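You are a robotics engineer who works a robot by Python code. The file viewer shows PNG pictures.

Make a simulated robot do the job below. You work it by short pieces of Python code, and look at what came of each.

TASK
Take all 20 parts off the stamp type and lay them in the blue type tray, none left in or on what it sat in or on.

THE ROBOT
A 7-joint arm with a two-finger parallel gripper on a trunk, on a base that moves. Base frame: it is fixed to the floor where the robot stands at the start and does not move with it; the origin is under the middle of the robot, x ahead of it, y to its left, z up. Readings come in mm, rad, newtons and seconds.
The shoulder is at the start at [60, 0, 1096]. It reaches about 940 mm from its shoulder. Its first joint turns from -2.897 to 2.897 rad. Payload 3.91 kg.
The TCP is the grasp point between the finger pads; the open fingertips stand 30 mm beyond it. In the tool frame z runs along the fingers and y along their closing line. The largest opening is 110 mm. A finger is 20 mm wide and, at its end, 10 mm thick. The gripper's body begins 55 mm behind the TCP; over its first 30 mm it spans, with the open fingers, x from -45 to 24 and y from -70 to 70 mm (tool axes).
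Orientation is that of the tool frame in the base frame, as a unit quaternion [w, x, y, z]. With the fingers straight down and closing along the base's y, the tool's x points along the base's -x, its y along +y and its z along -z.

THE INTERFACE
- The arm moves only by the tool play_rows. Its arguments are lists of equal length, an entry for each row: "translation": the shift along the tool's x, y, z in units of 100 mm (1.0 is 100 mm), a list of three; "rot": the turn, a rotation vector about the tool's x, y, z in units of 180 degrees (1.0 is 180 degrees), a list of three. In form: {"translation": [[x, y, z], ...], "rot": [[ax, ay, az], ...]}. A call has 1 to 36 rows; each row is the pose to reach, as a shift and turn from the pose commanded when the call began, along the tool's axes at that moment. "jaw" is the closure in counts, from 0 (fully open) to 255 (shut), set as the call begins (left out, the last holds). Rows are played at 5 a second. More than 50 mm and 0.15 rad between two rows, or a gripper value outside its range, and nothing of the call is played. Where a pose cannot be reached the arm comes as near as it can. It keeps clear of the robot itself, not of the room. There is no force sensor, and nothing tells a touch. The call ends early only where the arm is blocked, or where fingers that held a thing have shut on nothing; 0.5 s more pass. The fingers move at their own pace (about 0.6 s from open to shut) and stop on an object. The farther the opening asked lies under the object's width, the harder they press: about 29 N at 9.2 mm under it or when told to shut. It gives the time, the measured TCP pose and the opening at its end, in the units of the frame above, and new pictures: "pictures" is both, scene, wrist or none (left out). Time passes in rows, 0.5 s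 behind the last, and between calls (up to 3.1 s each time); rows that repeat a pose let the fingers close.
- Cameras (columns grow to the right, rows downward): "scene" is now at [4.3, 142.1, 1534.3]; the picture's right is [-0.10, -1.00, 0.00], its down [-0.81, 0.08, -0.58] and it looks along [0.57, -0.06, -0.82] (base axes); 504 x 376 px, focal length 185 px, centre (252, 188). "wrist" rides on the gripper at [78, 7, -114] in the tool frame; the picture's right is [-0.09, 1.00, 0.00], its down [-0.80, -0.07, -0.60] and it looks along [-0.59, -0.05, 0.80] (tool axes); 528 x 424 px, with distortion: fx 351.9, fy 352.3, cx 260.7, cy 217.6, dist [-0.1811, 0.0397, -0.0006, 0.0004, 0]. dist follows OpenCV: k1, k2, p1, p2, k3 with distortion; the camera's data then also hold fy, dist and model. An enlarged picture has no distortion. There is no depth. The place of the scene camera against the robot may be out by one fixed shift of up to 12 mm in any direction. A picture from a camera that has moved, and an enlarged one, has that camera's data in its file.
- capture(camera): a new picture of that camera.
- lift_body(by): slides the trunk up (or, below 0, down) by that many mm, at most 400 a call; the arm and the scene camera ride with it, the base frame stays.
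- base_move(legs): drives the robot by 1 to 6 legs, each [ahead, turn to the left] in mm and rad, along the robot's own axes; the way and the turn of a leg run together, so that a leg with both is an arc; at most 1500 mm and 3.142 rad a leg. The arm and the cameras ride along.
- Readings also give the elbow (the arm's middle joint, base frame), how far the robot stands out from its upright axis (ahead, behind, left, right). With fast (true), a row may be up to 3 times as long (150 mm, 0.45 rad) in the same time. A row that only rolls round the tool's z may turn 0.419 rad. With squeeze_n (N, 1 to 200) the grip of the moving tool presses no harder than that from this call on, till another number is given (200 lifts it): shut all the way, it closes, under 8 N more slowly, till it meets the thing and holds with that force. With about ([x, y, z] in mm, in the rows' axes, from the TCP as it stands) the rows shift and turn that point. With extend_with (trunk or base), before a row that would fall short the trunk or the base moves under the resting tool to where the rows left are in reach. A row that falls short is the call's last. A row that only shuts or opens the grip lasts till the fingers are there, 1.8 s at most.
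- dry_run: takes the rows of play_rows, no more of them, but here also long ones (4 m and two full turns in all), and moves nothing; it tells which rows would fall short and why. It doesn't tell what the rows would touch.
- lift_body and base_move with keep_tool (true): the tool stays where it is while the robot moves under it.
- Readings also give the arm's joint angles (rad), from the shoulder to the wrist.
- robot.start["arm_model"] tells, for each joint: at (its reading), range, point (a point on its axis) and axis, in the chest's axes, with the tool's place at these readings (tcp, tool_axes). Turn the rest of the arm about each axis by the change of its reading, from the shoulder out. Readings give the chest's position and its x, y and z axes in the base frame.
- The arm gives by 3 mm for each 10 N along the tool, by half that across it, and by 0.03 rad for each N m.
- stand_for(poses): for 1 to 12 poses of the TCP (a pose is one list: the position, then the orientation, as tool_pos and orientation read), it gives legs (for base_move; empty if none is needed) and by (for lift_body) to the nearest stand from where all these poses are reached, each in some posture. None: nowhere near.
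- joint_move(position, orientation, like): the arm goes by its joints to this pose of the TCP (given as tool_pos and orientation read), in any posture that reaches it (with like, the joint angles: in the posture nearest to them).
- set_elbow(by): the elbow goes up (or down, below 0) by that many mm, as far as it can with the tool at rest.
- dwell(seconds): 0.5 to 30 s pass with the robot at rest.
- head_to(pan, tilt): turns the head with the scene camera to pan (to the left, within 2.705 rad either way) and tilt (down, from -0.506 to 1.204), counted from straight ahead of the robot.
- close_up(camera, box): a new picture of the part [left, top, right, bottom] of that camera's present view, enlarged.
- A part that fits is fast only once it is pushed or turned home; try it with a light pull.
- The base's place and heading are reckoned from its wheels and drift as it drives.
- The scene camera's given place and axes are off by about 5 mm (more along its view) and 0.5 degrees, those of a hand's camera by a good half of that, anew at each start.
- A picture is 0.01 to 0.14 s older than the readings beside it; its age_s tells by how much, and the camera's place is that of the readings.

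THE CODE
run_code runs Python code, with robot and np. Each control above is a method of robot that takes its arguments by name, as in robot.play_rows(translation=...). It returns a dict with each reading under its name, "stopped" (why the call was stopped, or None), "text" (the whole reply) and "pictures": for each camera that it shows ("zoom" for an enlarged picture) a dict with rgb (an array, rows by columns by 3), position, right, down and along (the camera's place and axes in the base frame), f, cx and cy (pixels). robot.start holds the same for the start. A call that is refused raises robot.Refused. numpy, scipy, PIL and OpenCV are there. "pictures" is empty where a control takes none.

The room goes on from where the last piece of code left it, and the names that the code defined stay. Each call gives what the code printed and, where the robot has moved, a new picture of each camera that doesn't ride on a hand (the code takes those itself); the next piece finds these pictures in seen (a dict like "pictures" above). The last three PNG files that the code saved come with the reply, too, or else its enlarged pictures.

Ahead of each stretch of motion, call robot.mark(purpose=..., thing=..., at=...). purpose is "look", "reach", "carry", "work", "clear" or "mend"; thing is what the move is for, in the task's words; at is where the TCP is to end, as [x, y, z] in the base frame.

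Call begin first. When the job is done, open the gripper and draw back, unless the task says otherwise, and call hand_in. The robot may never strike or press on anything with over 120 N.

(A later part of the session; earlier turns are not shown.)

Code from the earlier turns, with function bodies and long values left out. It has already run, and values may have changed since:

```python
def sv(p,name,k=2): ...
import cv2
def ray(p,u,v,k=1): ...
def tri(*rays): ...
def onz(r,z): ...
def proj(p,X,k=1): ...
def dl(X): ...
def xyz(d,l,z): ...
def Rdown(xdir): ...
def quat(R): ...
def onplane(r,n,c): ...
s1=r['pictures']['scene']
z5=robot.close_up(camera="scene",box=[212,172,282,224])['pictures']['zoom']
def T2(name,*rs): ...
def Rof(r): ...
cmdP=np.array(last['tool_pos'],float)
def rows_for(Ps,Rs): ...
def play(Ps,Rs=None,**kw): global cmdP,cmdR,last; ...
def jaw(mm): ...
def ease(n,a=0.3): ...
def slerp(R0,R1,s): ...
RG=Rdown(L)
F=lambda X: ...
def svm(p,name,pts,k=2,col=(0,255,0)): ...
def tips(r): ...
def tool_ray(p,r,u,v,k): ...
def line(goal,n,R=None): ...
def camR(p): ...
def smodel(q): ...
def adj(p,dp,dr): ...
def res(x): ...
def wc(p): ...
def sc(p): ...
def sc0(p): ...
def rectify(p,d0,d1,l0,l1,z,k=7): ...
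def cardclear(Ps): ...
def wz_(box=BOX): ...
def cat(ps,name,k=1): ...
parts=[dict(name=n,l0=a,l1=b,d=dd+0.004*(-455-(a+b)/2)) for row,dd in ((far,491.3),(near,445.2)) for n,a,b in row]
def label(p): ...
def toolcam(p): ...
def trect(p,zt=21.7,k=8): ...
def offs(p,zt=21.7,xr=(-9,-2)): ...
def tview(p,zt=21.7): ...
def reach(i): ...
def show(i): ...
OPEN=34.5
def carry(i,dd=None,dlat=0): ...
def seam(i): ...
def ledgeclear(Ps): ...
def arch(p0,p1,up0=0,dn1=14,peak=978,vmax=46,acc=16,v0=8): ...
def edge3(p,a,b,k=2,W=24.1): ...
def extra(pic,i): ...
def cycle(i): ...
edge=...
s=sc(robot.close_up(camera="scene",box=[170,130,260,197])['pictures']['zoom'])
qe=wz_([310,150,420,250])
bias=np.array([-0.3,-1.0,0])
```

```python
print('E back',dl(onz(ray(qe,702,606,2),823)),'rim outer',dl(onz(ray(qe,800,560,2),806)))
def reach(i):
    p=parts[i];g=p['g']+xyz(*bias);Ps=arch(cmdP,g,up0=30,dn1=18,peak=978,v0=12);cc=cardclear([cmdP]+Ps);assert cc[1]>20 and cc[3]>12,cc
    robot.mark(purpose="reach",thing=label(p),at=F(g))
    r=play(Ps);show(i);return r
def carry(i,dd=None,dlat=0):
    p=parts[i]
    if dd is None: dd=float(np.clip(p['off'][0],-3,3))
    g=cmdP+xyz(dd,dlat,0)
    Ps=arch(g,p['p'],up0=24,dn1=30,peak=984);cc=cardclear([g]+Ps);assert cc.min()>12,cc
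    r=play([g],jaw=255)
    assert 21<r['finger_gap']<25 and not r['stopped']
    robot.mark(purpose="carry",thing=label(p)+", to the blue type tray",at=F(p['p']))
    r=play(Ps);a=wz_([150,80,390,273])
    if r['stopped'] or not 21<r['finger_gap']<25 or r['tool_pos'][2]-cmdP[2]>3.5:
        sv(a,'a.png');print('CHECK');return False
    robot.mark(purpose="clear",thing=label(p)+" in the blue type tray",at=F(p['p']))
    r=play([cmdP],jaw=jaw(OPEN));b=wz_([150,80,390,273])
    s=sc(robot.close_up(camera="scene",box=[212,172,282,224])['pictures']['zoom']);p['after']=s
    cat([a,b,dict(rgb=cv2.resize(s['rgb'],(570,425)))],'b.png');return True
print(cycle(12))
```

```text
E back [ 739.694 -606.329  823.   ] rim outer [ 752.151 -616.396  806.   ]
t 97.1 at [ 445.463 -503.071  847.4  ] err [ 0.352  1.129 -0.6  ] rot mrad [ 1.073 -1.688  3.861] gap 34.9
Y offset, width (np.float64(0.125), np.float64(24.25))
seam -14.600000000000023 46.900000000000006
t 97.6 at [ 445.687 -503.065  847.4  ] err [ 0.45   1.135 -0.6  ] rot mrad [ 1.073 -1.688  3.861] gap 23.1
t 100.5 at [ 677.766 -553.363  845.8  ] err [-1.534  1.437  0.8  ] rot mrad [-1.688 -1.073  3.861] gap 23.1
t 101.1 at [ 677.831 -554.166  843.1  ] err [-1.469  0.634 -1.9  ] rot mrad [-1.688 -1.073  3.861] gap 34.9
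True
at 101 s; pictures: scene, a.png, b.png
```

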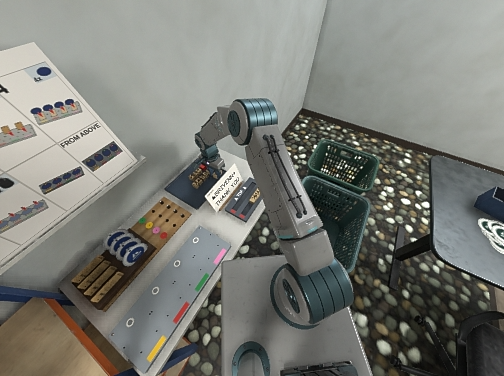

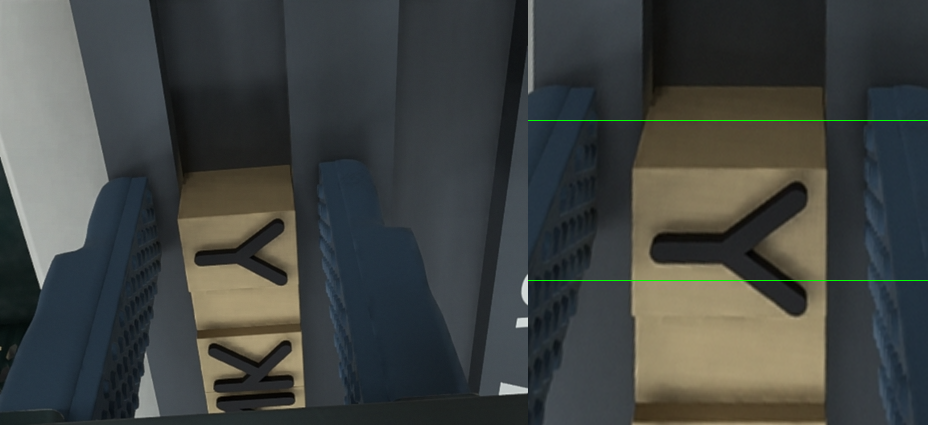

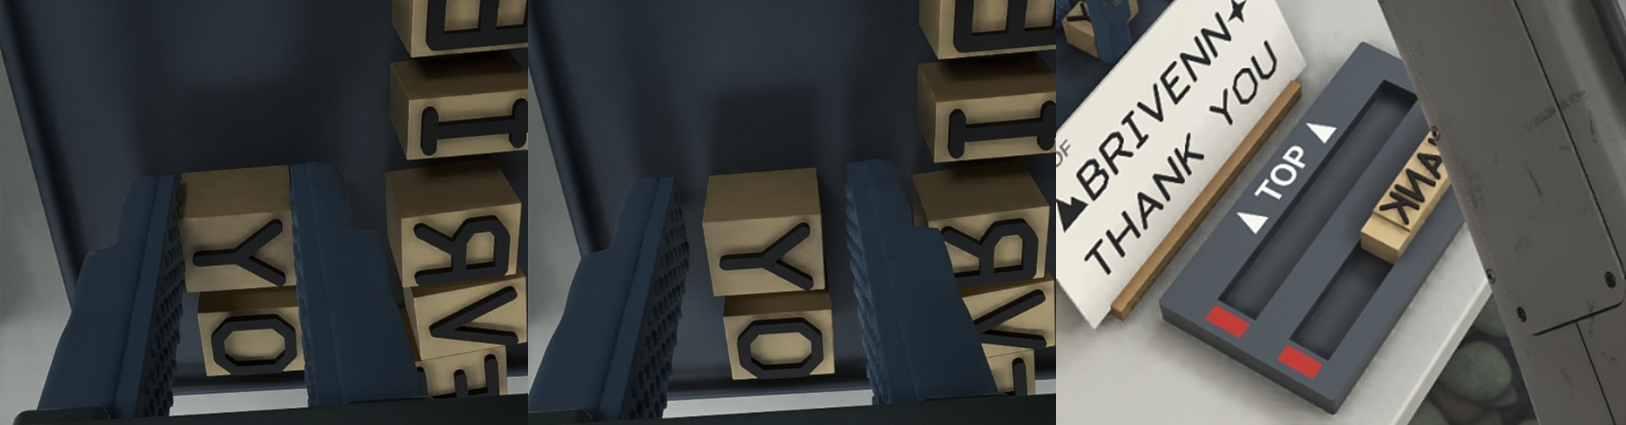

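```python
r=reach(13);print(seam(13))
```

```text
t 104.0 at [ 444.635 -516.155  848.   ] err [-0.54   1.745  0.7  ] rot mrad [-1.688 -1.073  3.861] gap 34.8
space offset, width (np.float64(-0.375), np.float64(24.0))
(np.float64(-13.574999999999932), np.float64(62.0))
at 104 s; pictures: scene, a.png
```

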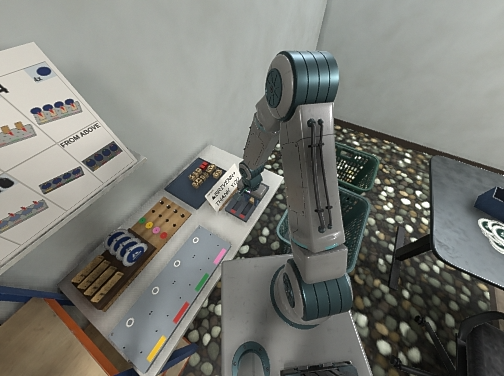

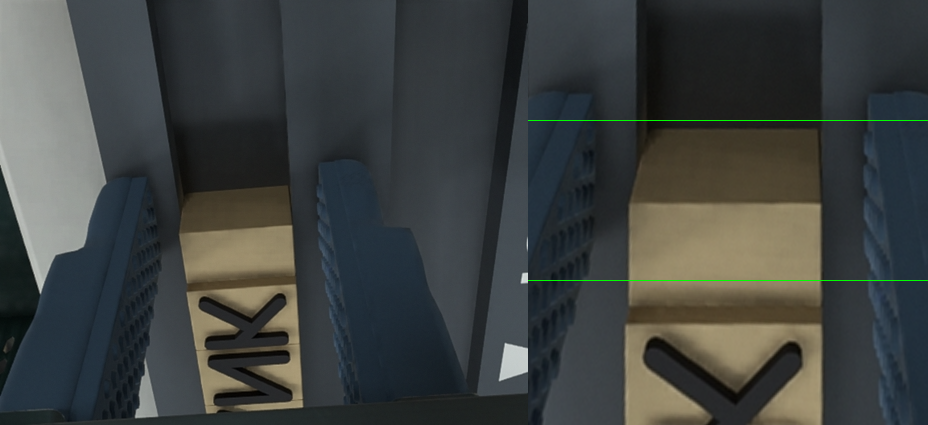

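```python
print(carry(13))
```

```text
t 104.5 at [ 444.369 -516.251  848.   ] err [-0.431  1.649  0.7  ] rot mrad [-0.615 -2.761  3.861] gap 22.9
t 107.4 at [ 677.902 -530.678  844.4  ] err [-1.398 -0.278  0.1  ] rot mrad [-0.615 -2.761  3.861] gap 22.9
t 108.0 at [ 678.931 -528.952  843.5  ] err [-0.369  1.448 -0.8  ] rot mrad [-1.688 -1.073  3.861] gap 34.9
True
at 108 s; pictures: scene, b.png
```

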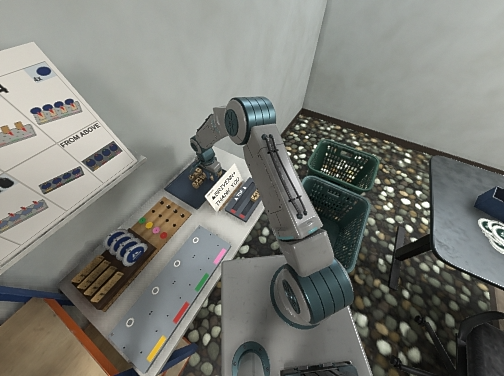

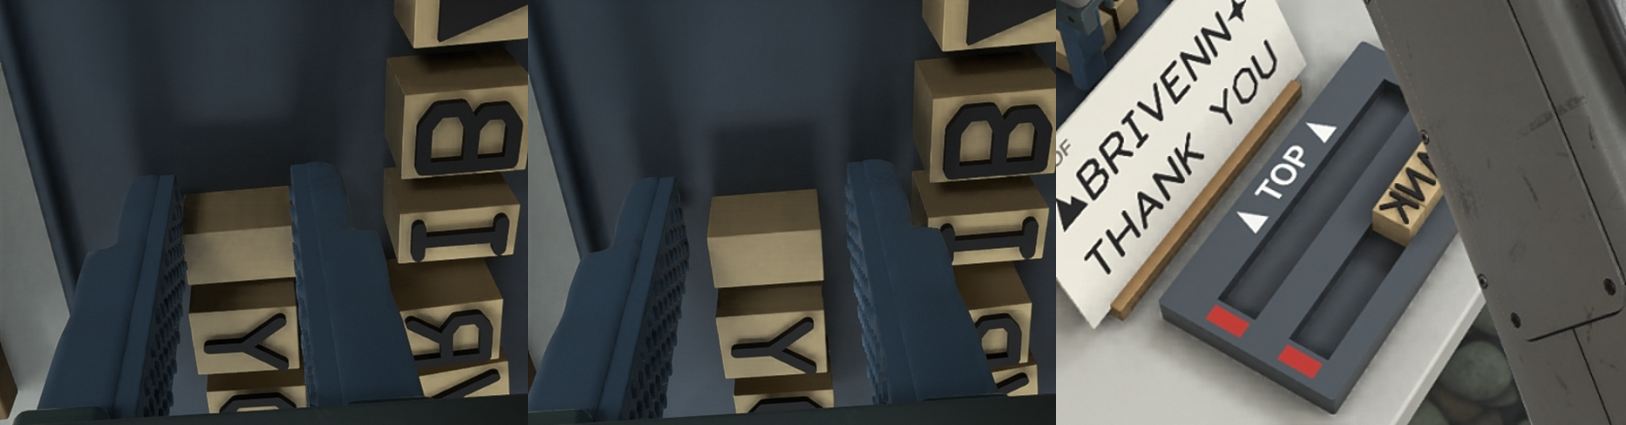

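```python
print(cycle(14))
```

```text
t 110.7 at [ 444.73  -533.868  848.5  ] err [-0.507  1.132  0.5  ] rot mrad [-1.073  1.688  3.861] gap 34.9
K offset, width (np.float64(-0.125), np.float64(24.25))
seam -13.850000000000023 45.0
t 111.3 at [ 444.778 -534.001  848.6  ] err [-0.334  0.999  0.6  ] rot mrad [0.    0.    3.861] gap 23.0
t 114.2 at [ 678.92  -507.524  845.1  ] err [-0.38   2.876  0.1  ] rot mrad [0.    0.    3.861] gap 23.0
t 114.8 at [ 679.223 -507.113  844.8  ] err [-0.077  3.287 -0.2  ] rot mrad [-1.688 -1.073  3.861] gap 34.9
True
at 115 s; pictures: scene, a.png, b.png
```

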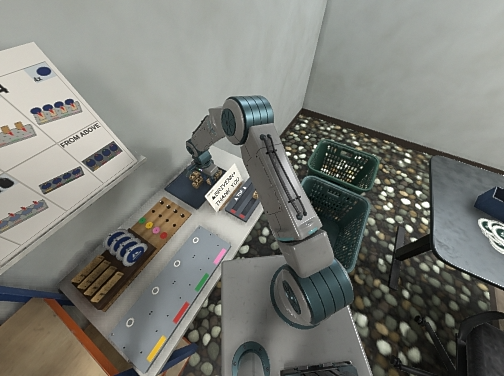

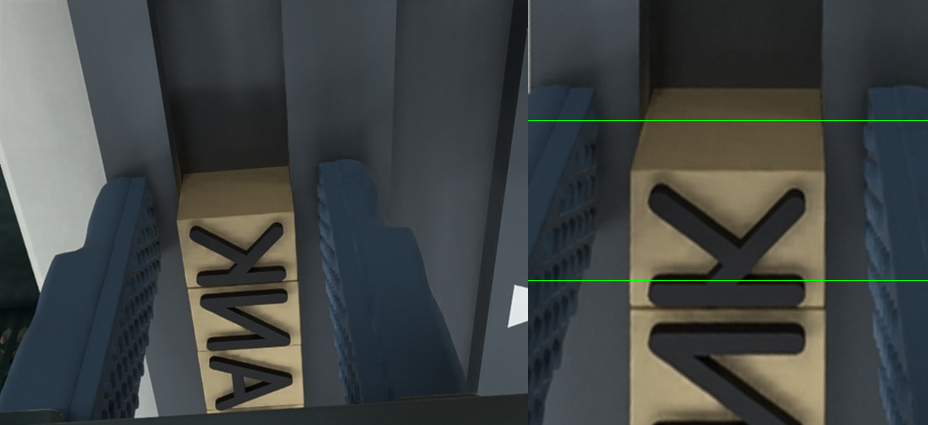

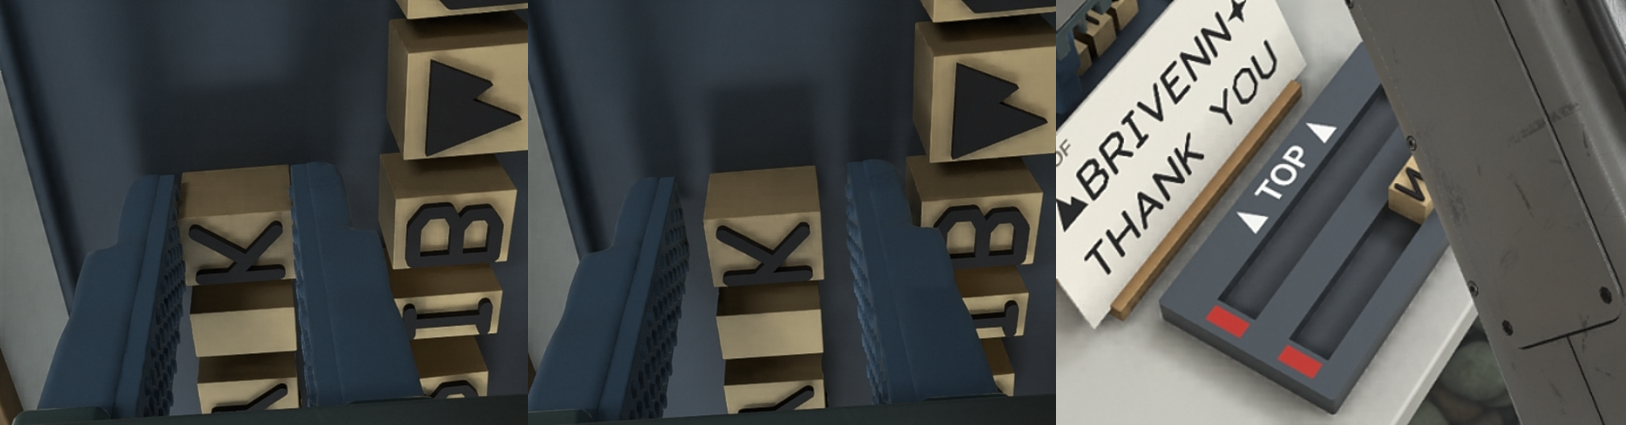

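```python
for p in parts[15:]: p['p']=p['p']+xyz(0,1.5,0)
print(cycle(15))
```

```text
t 117.6 at [ 445.96  -552.223  848.3  ] err [0.652 0.877 0.3  ] rot mrad [0.    0.    3.861] gap 34.9
N offset, width (np.float64(0.625), np.float64(24.25))
seam -18.975000000000023 51.80000000000007
t 118.1 at [ 445.49 -551.34  848.  ] err [-0.443  1.76   0.   ] rot mrad [-1.073  1.688  3.861] gap 22.8
t 121.0 at [ 677.774 -485.453  844.7  ] err [-1.526 -0.453 -0.3  ] rot mrad [-1.073  1.688  3.861] gap 22.8
t 121.5 at [ 678.281 -486.022  844.8  ] err [-1.019 -1.022 -0.2  ] rot mrad [-1.688 -1.073  3.861] gap 34.9
True
at 122 s; pictures: scene, a.png, b.png
```

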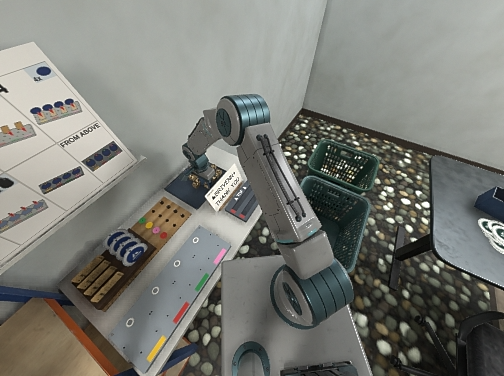

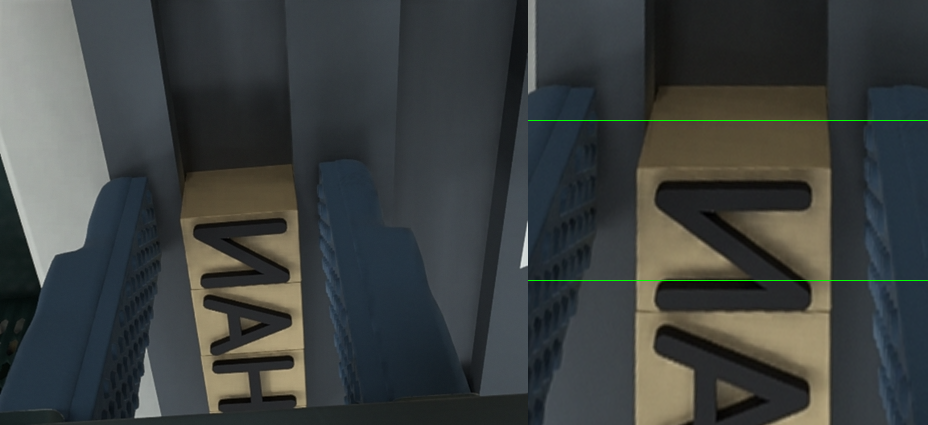

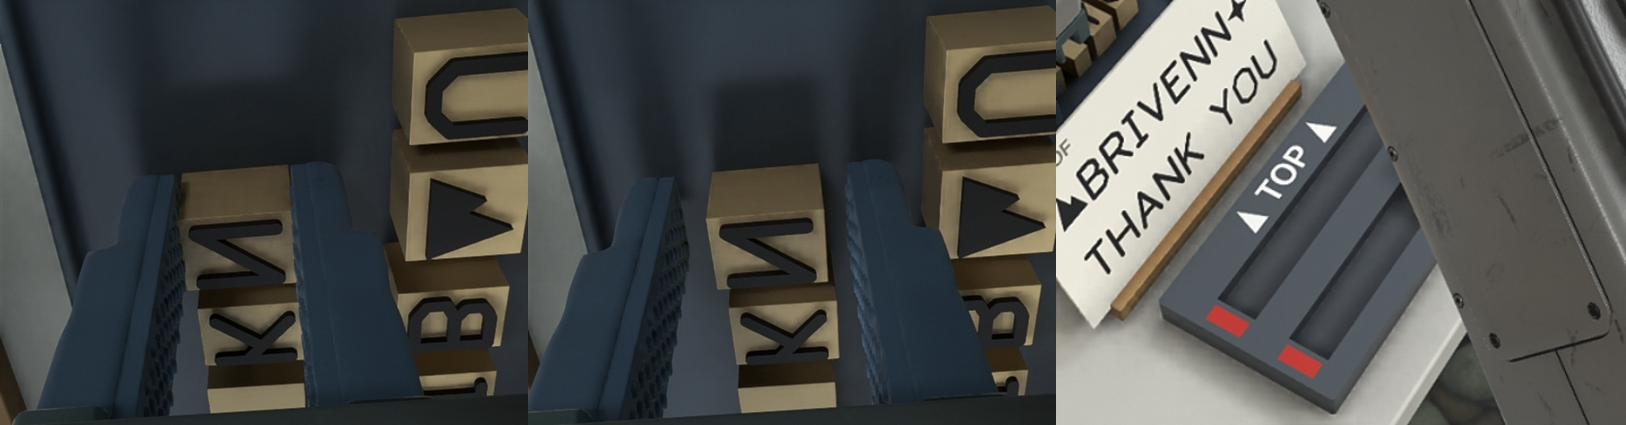

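```python
def seam(i):
    p=parts[i];zt=p['g'][2]-(826.3 if p['name']!='space' else 824);im,xs,ys=trect(p['pic'],zt)
    a=abs(ys-p['off'][0]);f=im[:,(a>10.2)&(a<11.4),0].astype(float).mean(1)
    g=np.zeros_like(f);g[2:-2]=f[4:]-f[:-4]
    ex=p['l0']-dl(p['g'])[1];m=abs(xs-ex)<5;fr=xs[m][np.argmax(g[m])]
    return fr-(p['l0']-p['l1']),g[m].max()
print([np.round(seam(i),1) for i in (6,12,14,15)])
print(cycle(16))
```

```text
[array([-11.1,  36.4]), array([-14.6,  33.1]), array([-14. ,  34.9]), array([-14. ,  30.6])]
t 124.4 at [ 443.568 -572.415  847.8  ] err [-1.814 -0.115 -0.2  ] rot mrad [-1.688 -1.073  3.861] gap 34.8
A offset, width (np.float64(0.5), np.float64(24.25))
seam -12.699999999999932 42.19999999999999
t 124.9 at [ 443.744 -572.277  847.7  ] err [-2.139  0.023 -0.3  ] rot mrad [-1.688 -1.073  3.861] gap 22.9
t 128.0 at [ 677.697 -459.687  845.5  ] err [-1.603  0.913  0.5  ] rot mrad [-2.761  0.615  3.861] gap 22.9
t 128.5 at [ 677.83  -459.639  845.2  ] err [-1.47   0.961  0.2  ] rot mrad [-1.073  1.688  3.861] gap 35.0
True
at 129 s; pictures: scene, a.png, b.png
```

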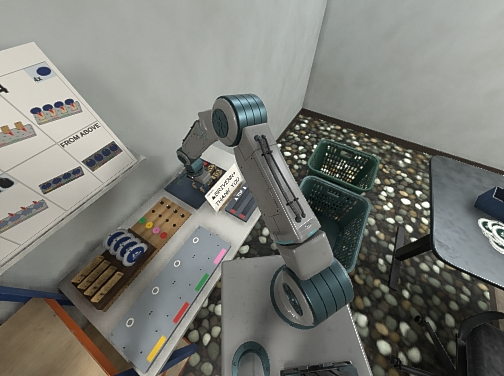

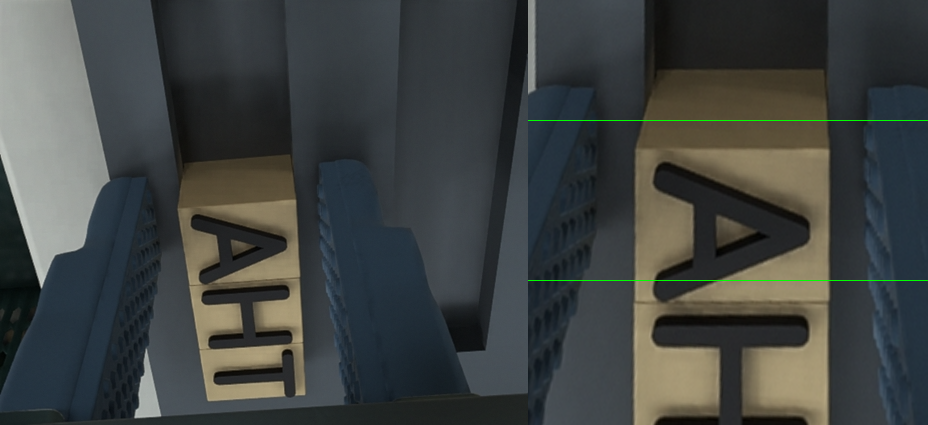

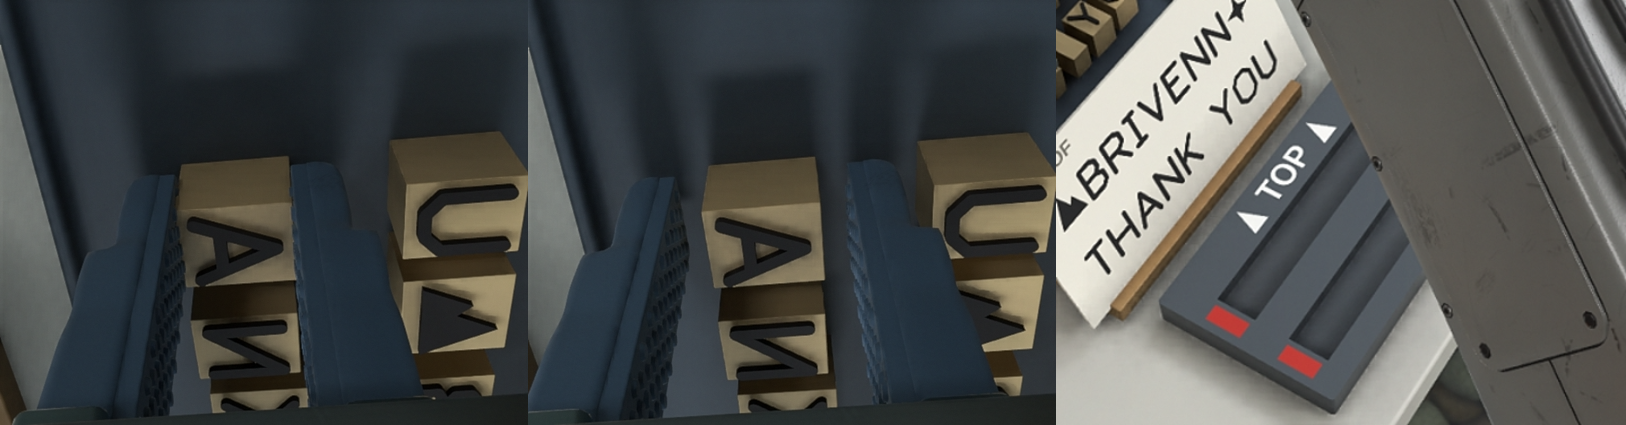

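```python
for p in parts[17:]: p['p']=p['p']+xyz(0,1.5,0)
ex=[cmdP+[0,0,130]]
for p in parts[17:]: ex+=[p['p']+[0,0,130],p['p'],p['p']+[0,0,130]]
tr,ro=rows_for(ex,[RG]*len(ex));t=robot.dry_run(translation=tr,rot=ro)['text'];print(t)
if 'every row' in t: print(cycle(17))
s=sc(robot.close_up(camera="scene",box=[120,120,240,210])['pictures']['zoom']);sv(s,'c.png',2)
```

```text
every row is in reach
t 131.4 at [ 446.105 -589.395  847.9  ] err [ 0.647  1.305 -0.1  ] rot mrad [-1.073  1.688  3.861] gap 35.0
H offset, width (np.float64(-0.875), np.float64(24.25))
seam -14.400000000000091 28.64999999999999
t 132.0 at [ 444.857 -587.816  848.4  ] err [0.274 2.884 0.4  ] rot mrad [-4.447 -0.458  6.62 ] gap 23.0
t 135.1 at [ 679.452 -432.13   845.1  ] err [0.152 1.47  0.1  ] rot mrad [-2.761  0.615  3.861] gap 23.0
t 135.7 at [ 679.271 -432.045  844.8  ] err [-0.029  1.555 -0.2  ] rot mrad [-2.761  0.615  3.861] gap 34.8
True
at 136 s; pictures: scene, a.png, b.png, c.png
```

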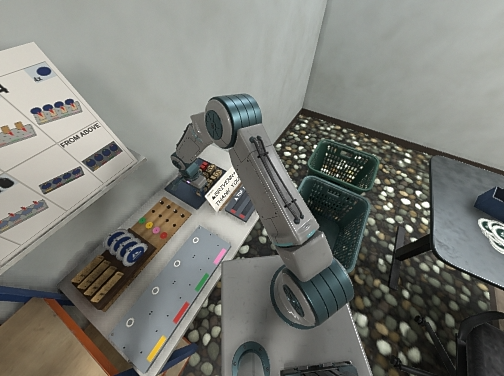

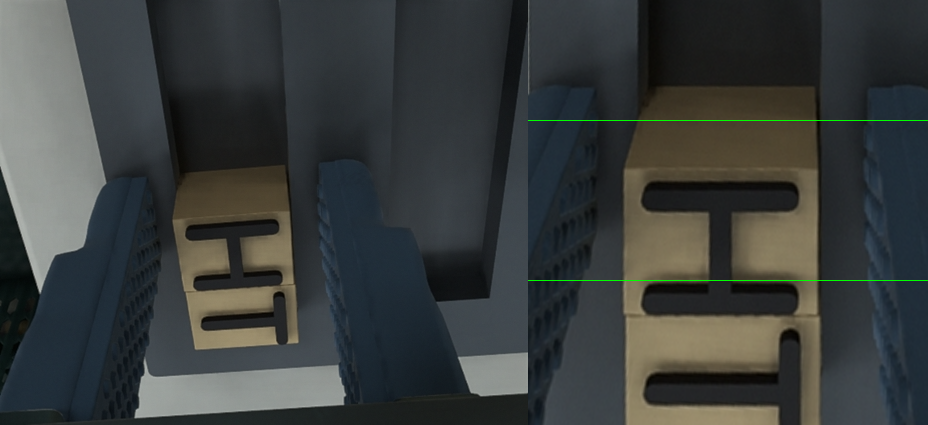

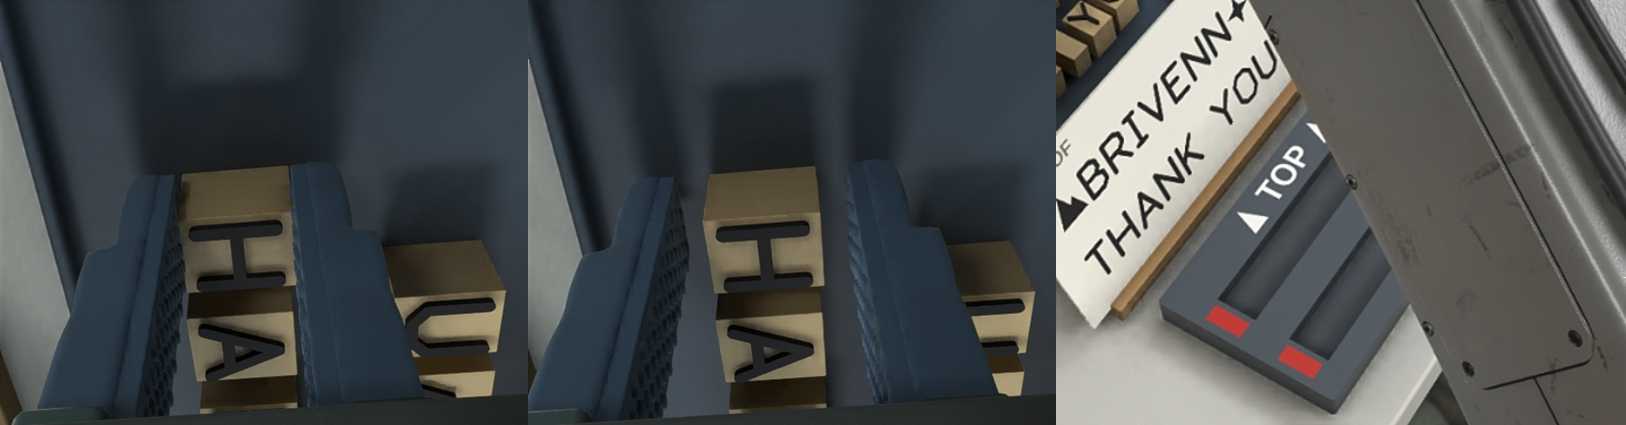

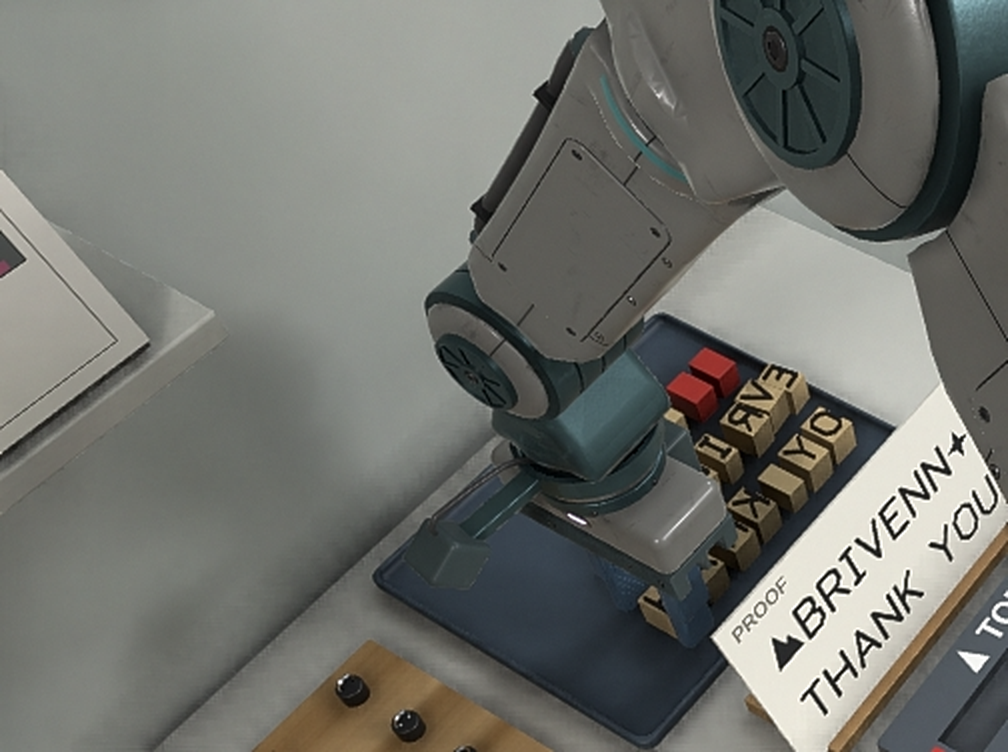

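```python
parts[18]['p']=parts[18]['p']+xyz(0,1,0)
print(cycle(18))
```

```text
t 138.6 at [ 443.01  -611.797  847.6  ] err [-2.518  1.253 -0.4  ] rot mrad [-2.761  0.615  3.861] gap 35.1
Traceback (most recent call last):
  File "code36", line 14, in cycle
    r=reach(i);p=parts[i];s,q=seam(i);print('seam',s,q)
  File "code42", line 6, in reach
    r=play(Ps);show(i);return r
               ~~~~^^^
  File "code28", line 9, in show
    p['off']=offs(q,zt);print(p['name'],'offset, width',p['off'])
             ~~~~^^^^^^
  File "code26", line 10, in offs
    i=np.where(f>0.4*np.percentile(f[abs(ys)<12],80))[0];a,b=ys[i.min()],ys[i.max()];return (a+b)/2,b-a
                                                                ~~~~~^^
ValueError: zero-size array to reduction operation minimum which has no identity
at 139 s; pictures: scene, 219_zoom.png
```

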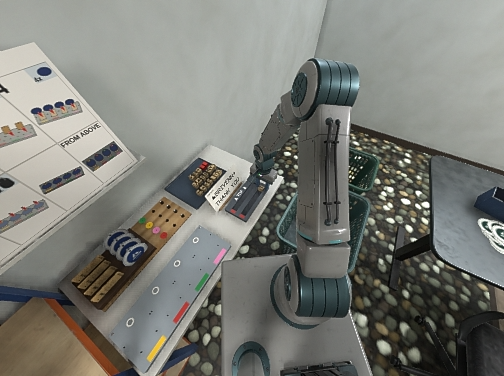

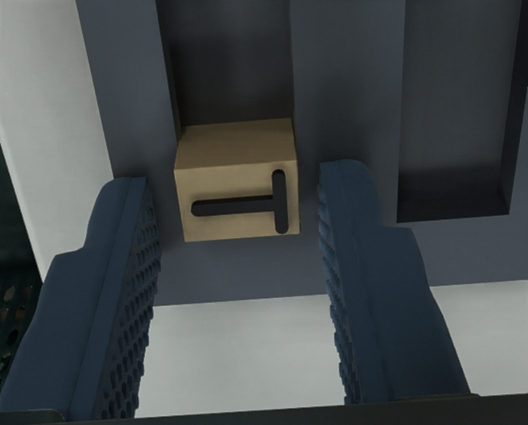

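```python
p=parts[18];tc=toolcam(p['pic'])
c=np.array([onz(ray(tc,*uv),21.7) for uv in [(175,169),(297,160),(185,242),(299,233)]]);print(c);m=c.mean(0);print(m)
assert 3<m[0]<10 and abs(m[1])<3.5
g=cmdP+xyz(m[1],m[0],0)
robot.mark(purpose="reach",thing=label(p),at=F(g))
r=play(*line(g,2));show(18)
if abs(p['off'][0])<3.5 and 23<p['off'][1]<25.5: print(carry(18))
```

```text
[[ 15.147 -10.784  21.7  ]
 [ 14.957  13.288  21.7  ]
 [ -1.692 -11.099  21.7  ]
 [ -1.596  12.938  21.7  ]]
[ 6.704  1.086 21.7  ]
t 139.4 at [ 446.559 -605.399  847.4  ] err [-0.055  0.947 -0.6  ] rot mrad [-5.521  1.229  3.861] gap 34.9
T offset, width (np.float64(-0.6875), np.float64(24.125))
t 139.9 at [ 445.69 -604.66  847.4 ] err [-0.236  1.686 -0.6  ] rot mrad [-5.521  1.229  3.861] gap 22.8
t 143.1 at [ 678.689 -412.779  845.3  ] err [-0.611  0.771  0.3  ] rot mrad [0.    0.    3.861] gap 22.8
t 143.7 at [ 678.731 -412.688  844.9  ] err [-0.569  0.862 -0.1  ] rot mrad [-1.073  1.688  3.861] gap 34.8
True
at 144 s; pictures: scene, a.png, b.png
```

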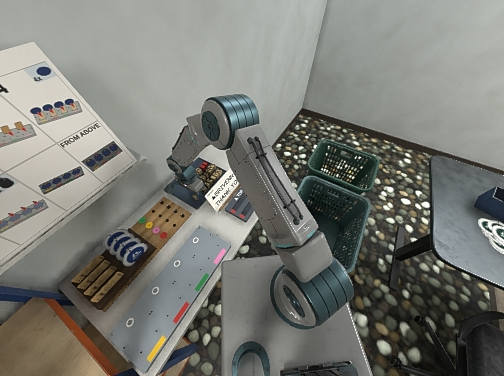

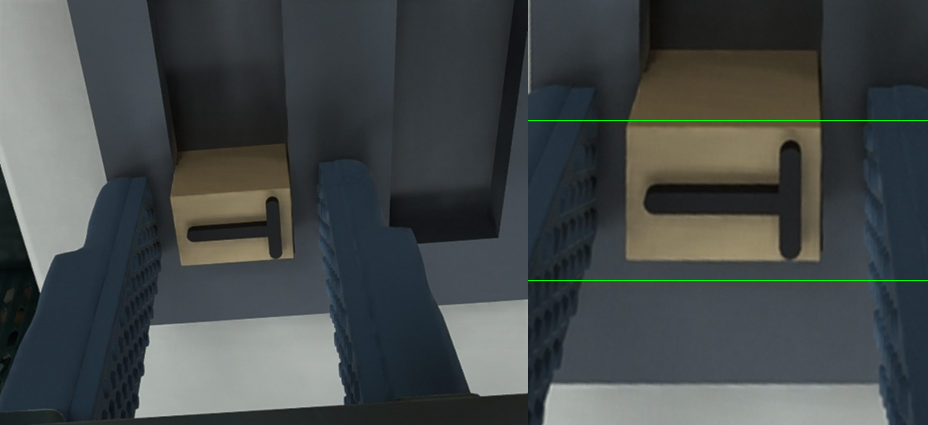

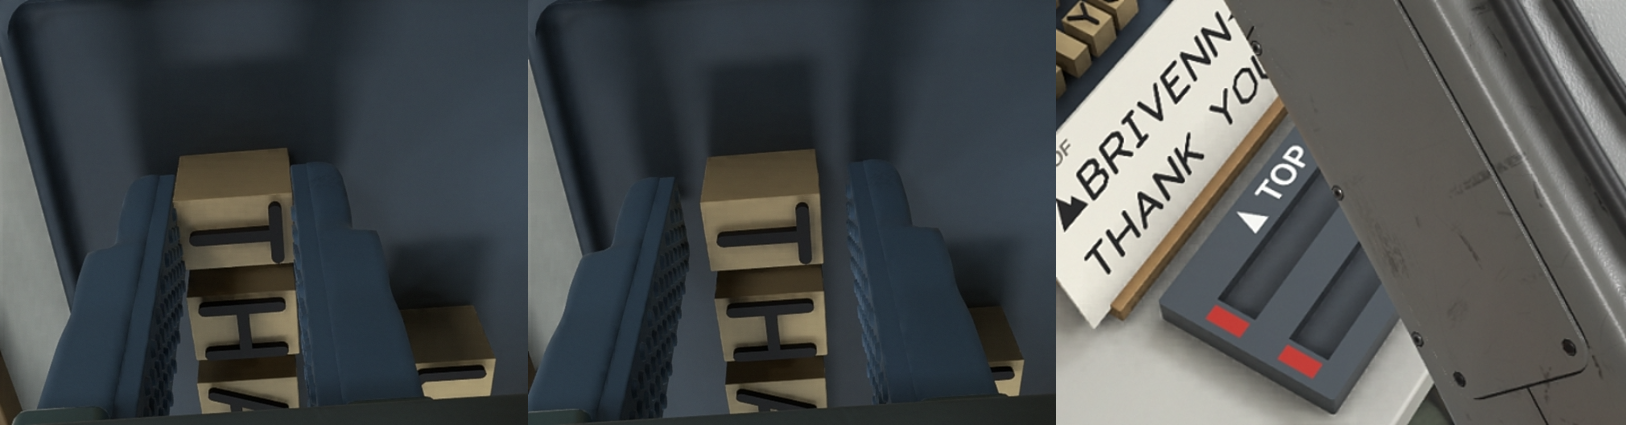

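```python
end=xyz(480,-620,1020)
robot.mark(purpose="clear",thing="blue type tray",at=F(end))
a=cmdP+[0,0,30];t=np.linspace(0,1,300)[:,None]
c=np.vstack([cmdP,(1-t)**2*a+2*t*(1-t)*xyz(679,-450,1020)+t*t*end]);s=np.r_[0,np.cumsum(np.linalg.norm(np.diff(c,axis=0),axis=1))]
k=s[np.argmax(c[:,2]>975)]
pt=lambda ss:[np.array([np.interp(x,s,c[:,j]) for j in range(3)]) for x in ss]
P1,P2=pt(k*ease(5)),pt(k+(s[-1]-k)*ease(8));cc=cardclear([cmdP]+P1+P2);print(cc);assert cc[1]>20
r=play(P1);r=play(P2,jaw=0)
f1=sc(robot.close_up(camera="scene",box=[160,152,240,212])['pictures']['zoom']);sv(f1,'a.png',2)
f2=sc(robot.close_up(camera="scene",box=[212,172,282,224])['pictures']['zoom']);cat([z5,f2],'b.png',1.4)
cat([s1,robot.capture(camera="scene")['pictures']['scene']],'c.png',1.5)
```

```text
[42.3 37.1 42.2 13.3]
t 145.1 at [ 639.648 -472.784  974.8  ] err [-0.07  -0.382 -0.507] rot mrad [0.    0.    3.861] gap 34.8
t 147.2 at [ 478.792 -620.277 1019.6  ] err [-1.208 -0.277 -0.4  ] rot mrad [0.    0.    5.552] gap 110.0
at 147 s; pictures: scene, a.png, b.png, c.png
```

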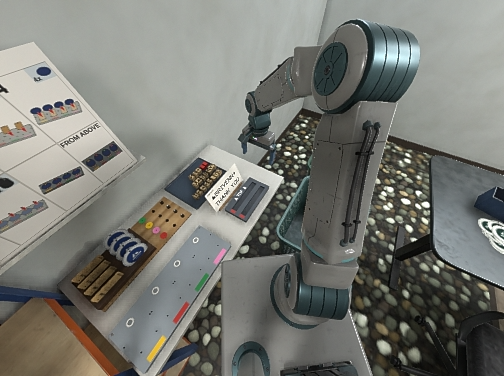

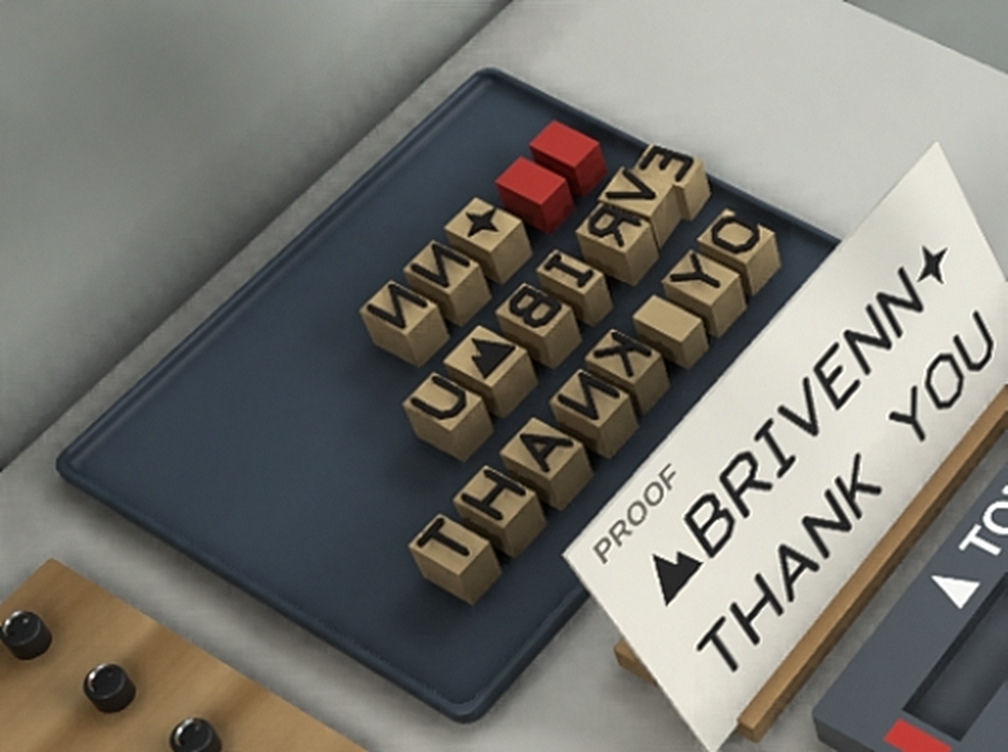

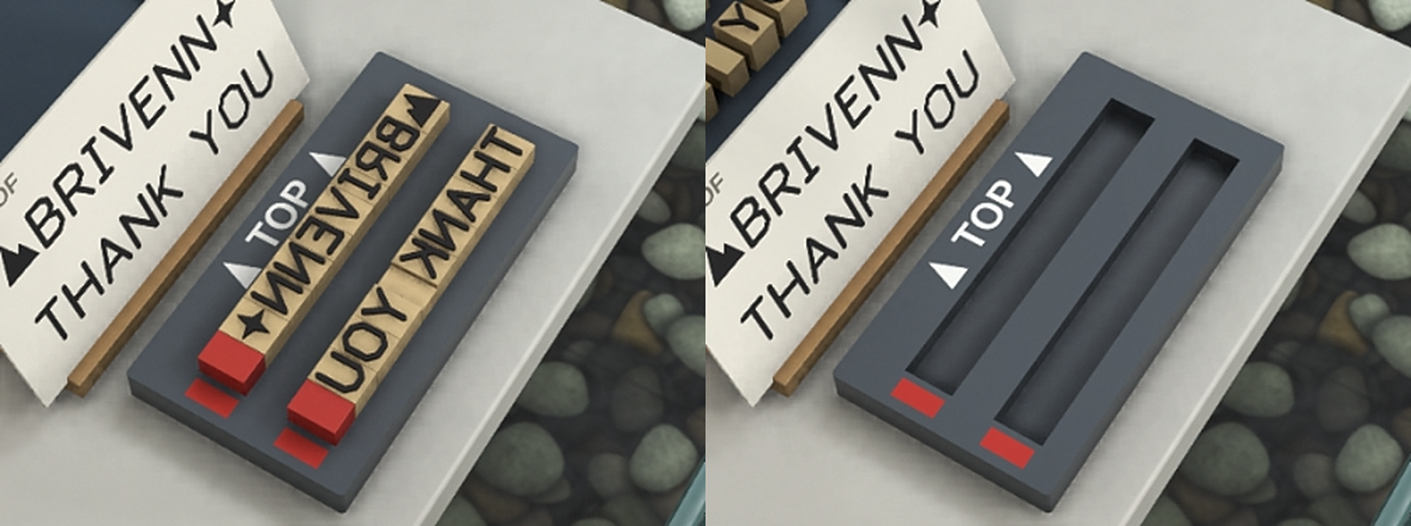

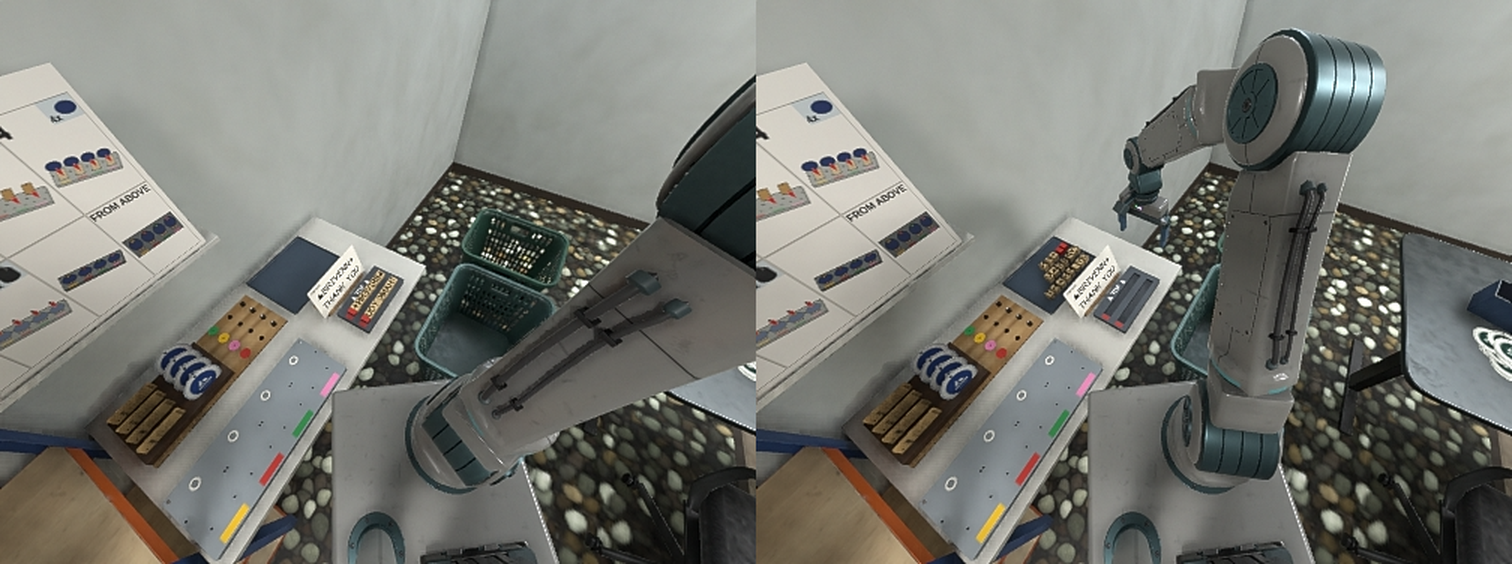

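Request:
hand_in()

```text
Handed in.
```

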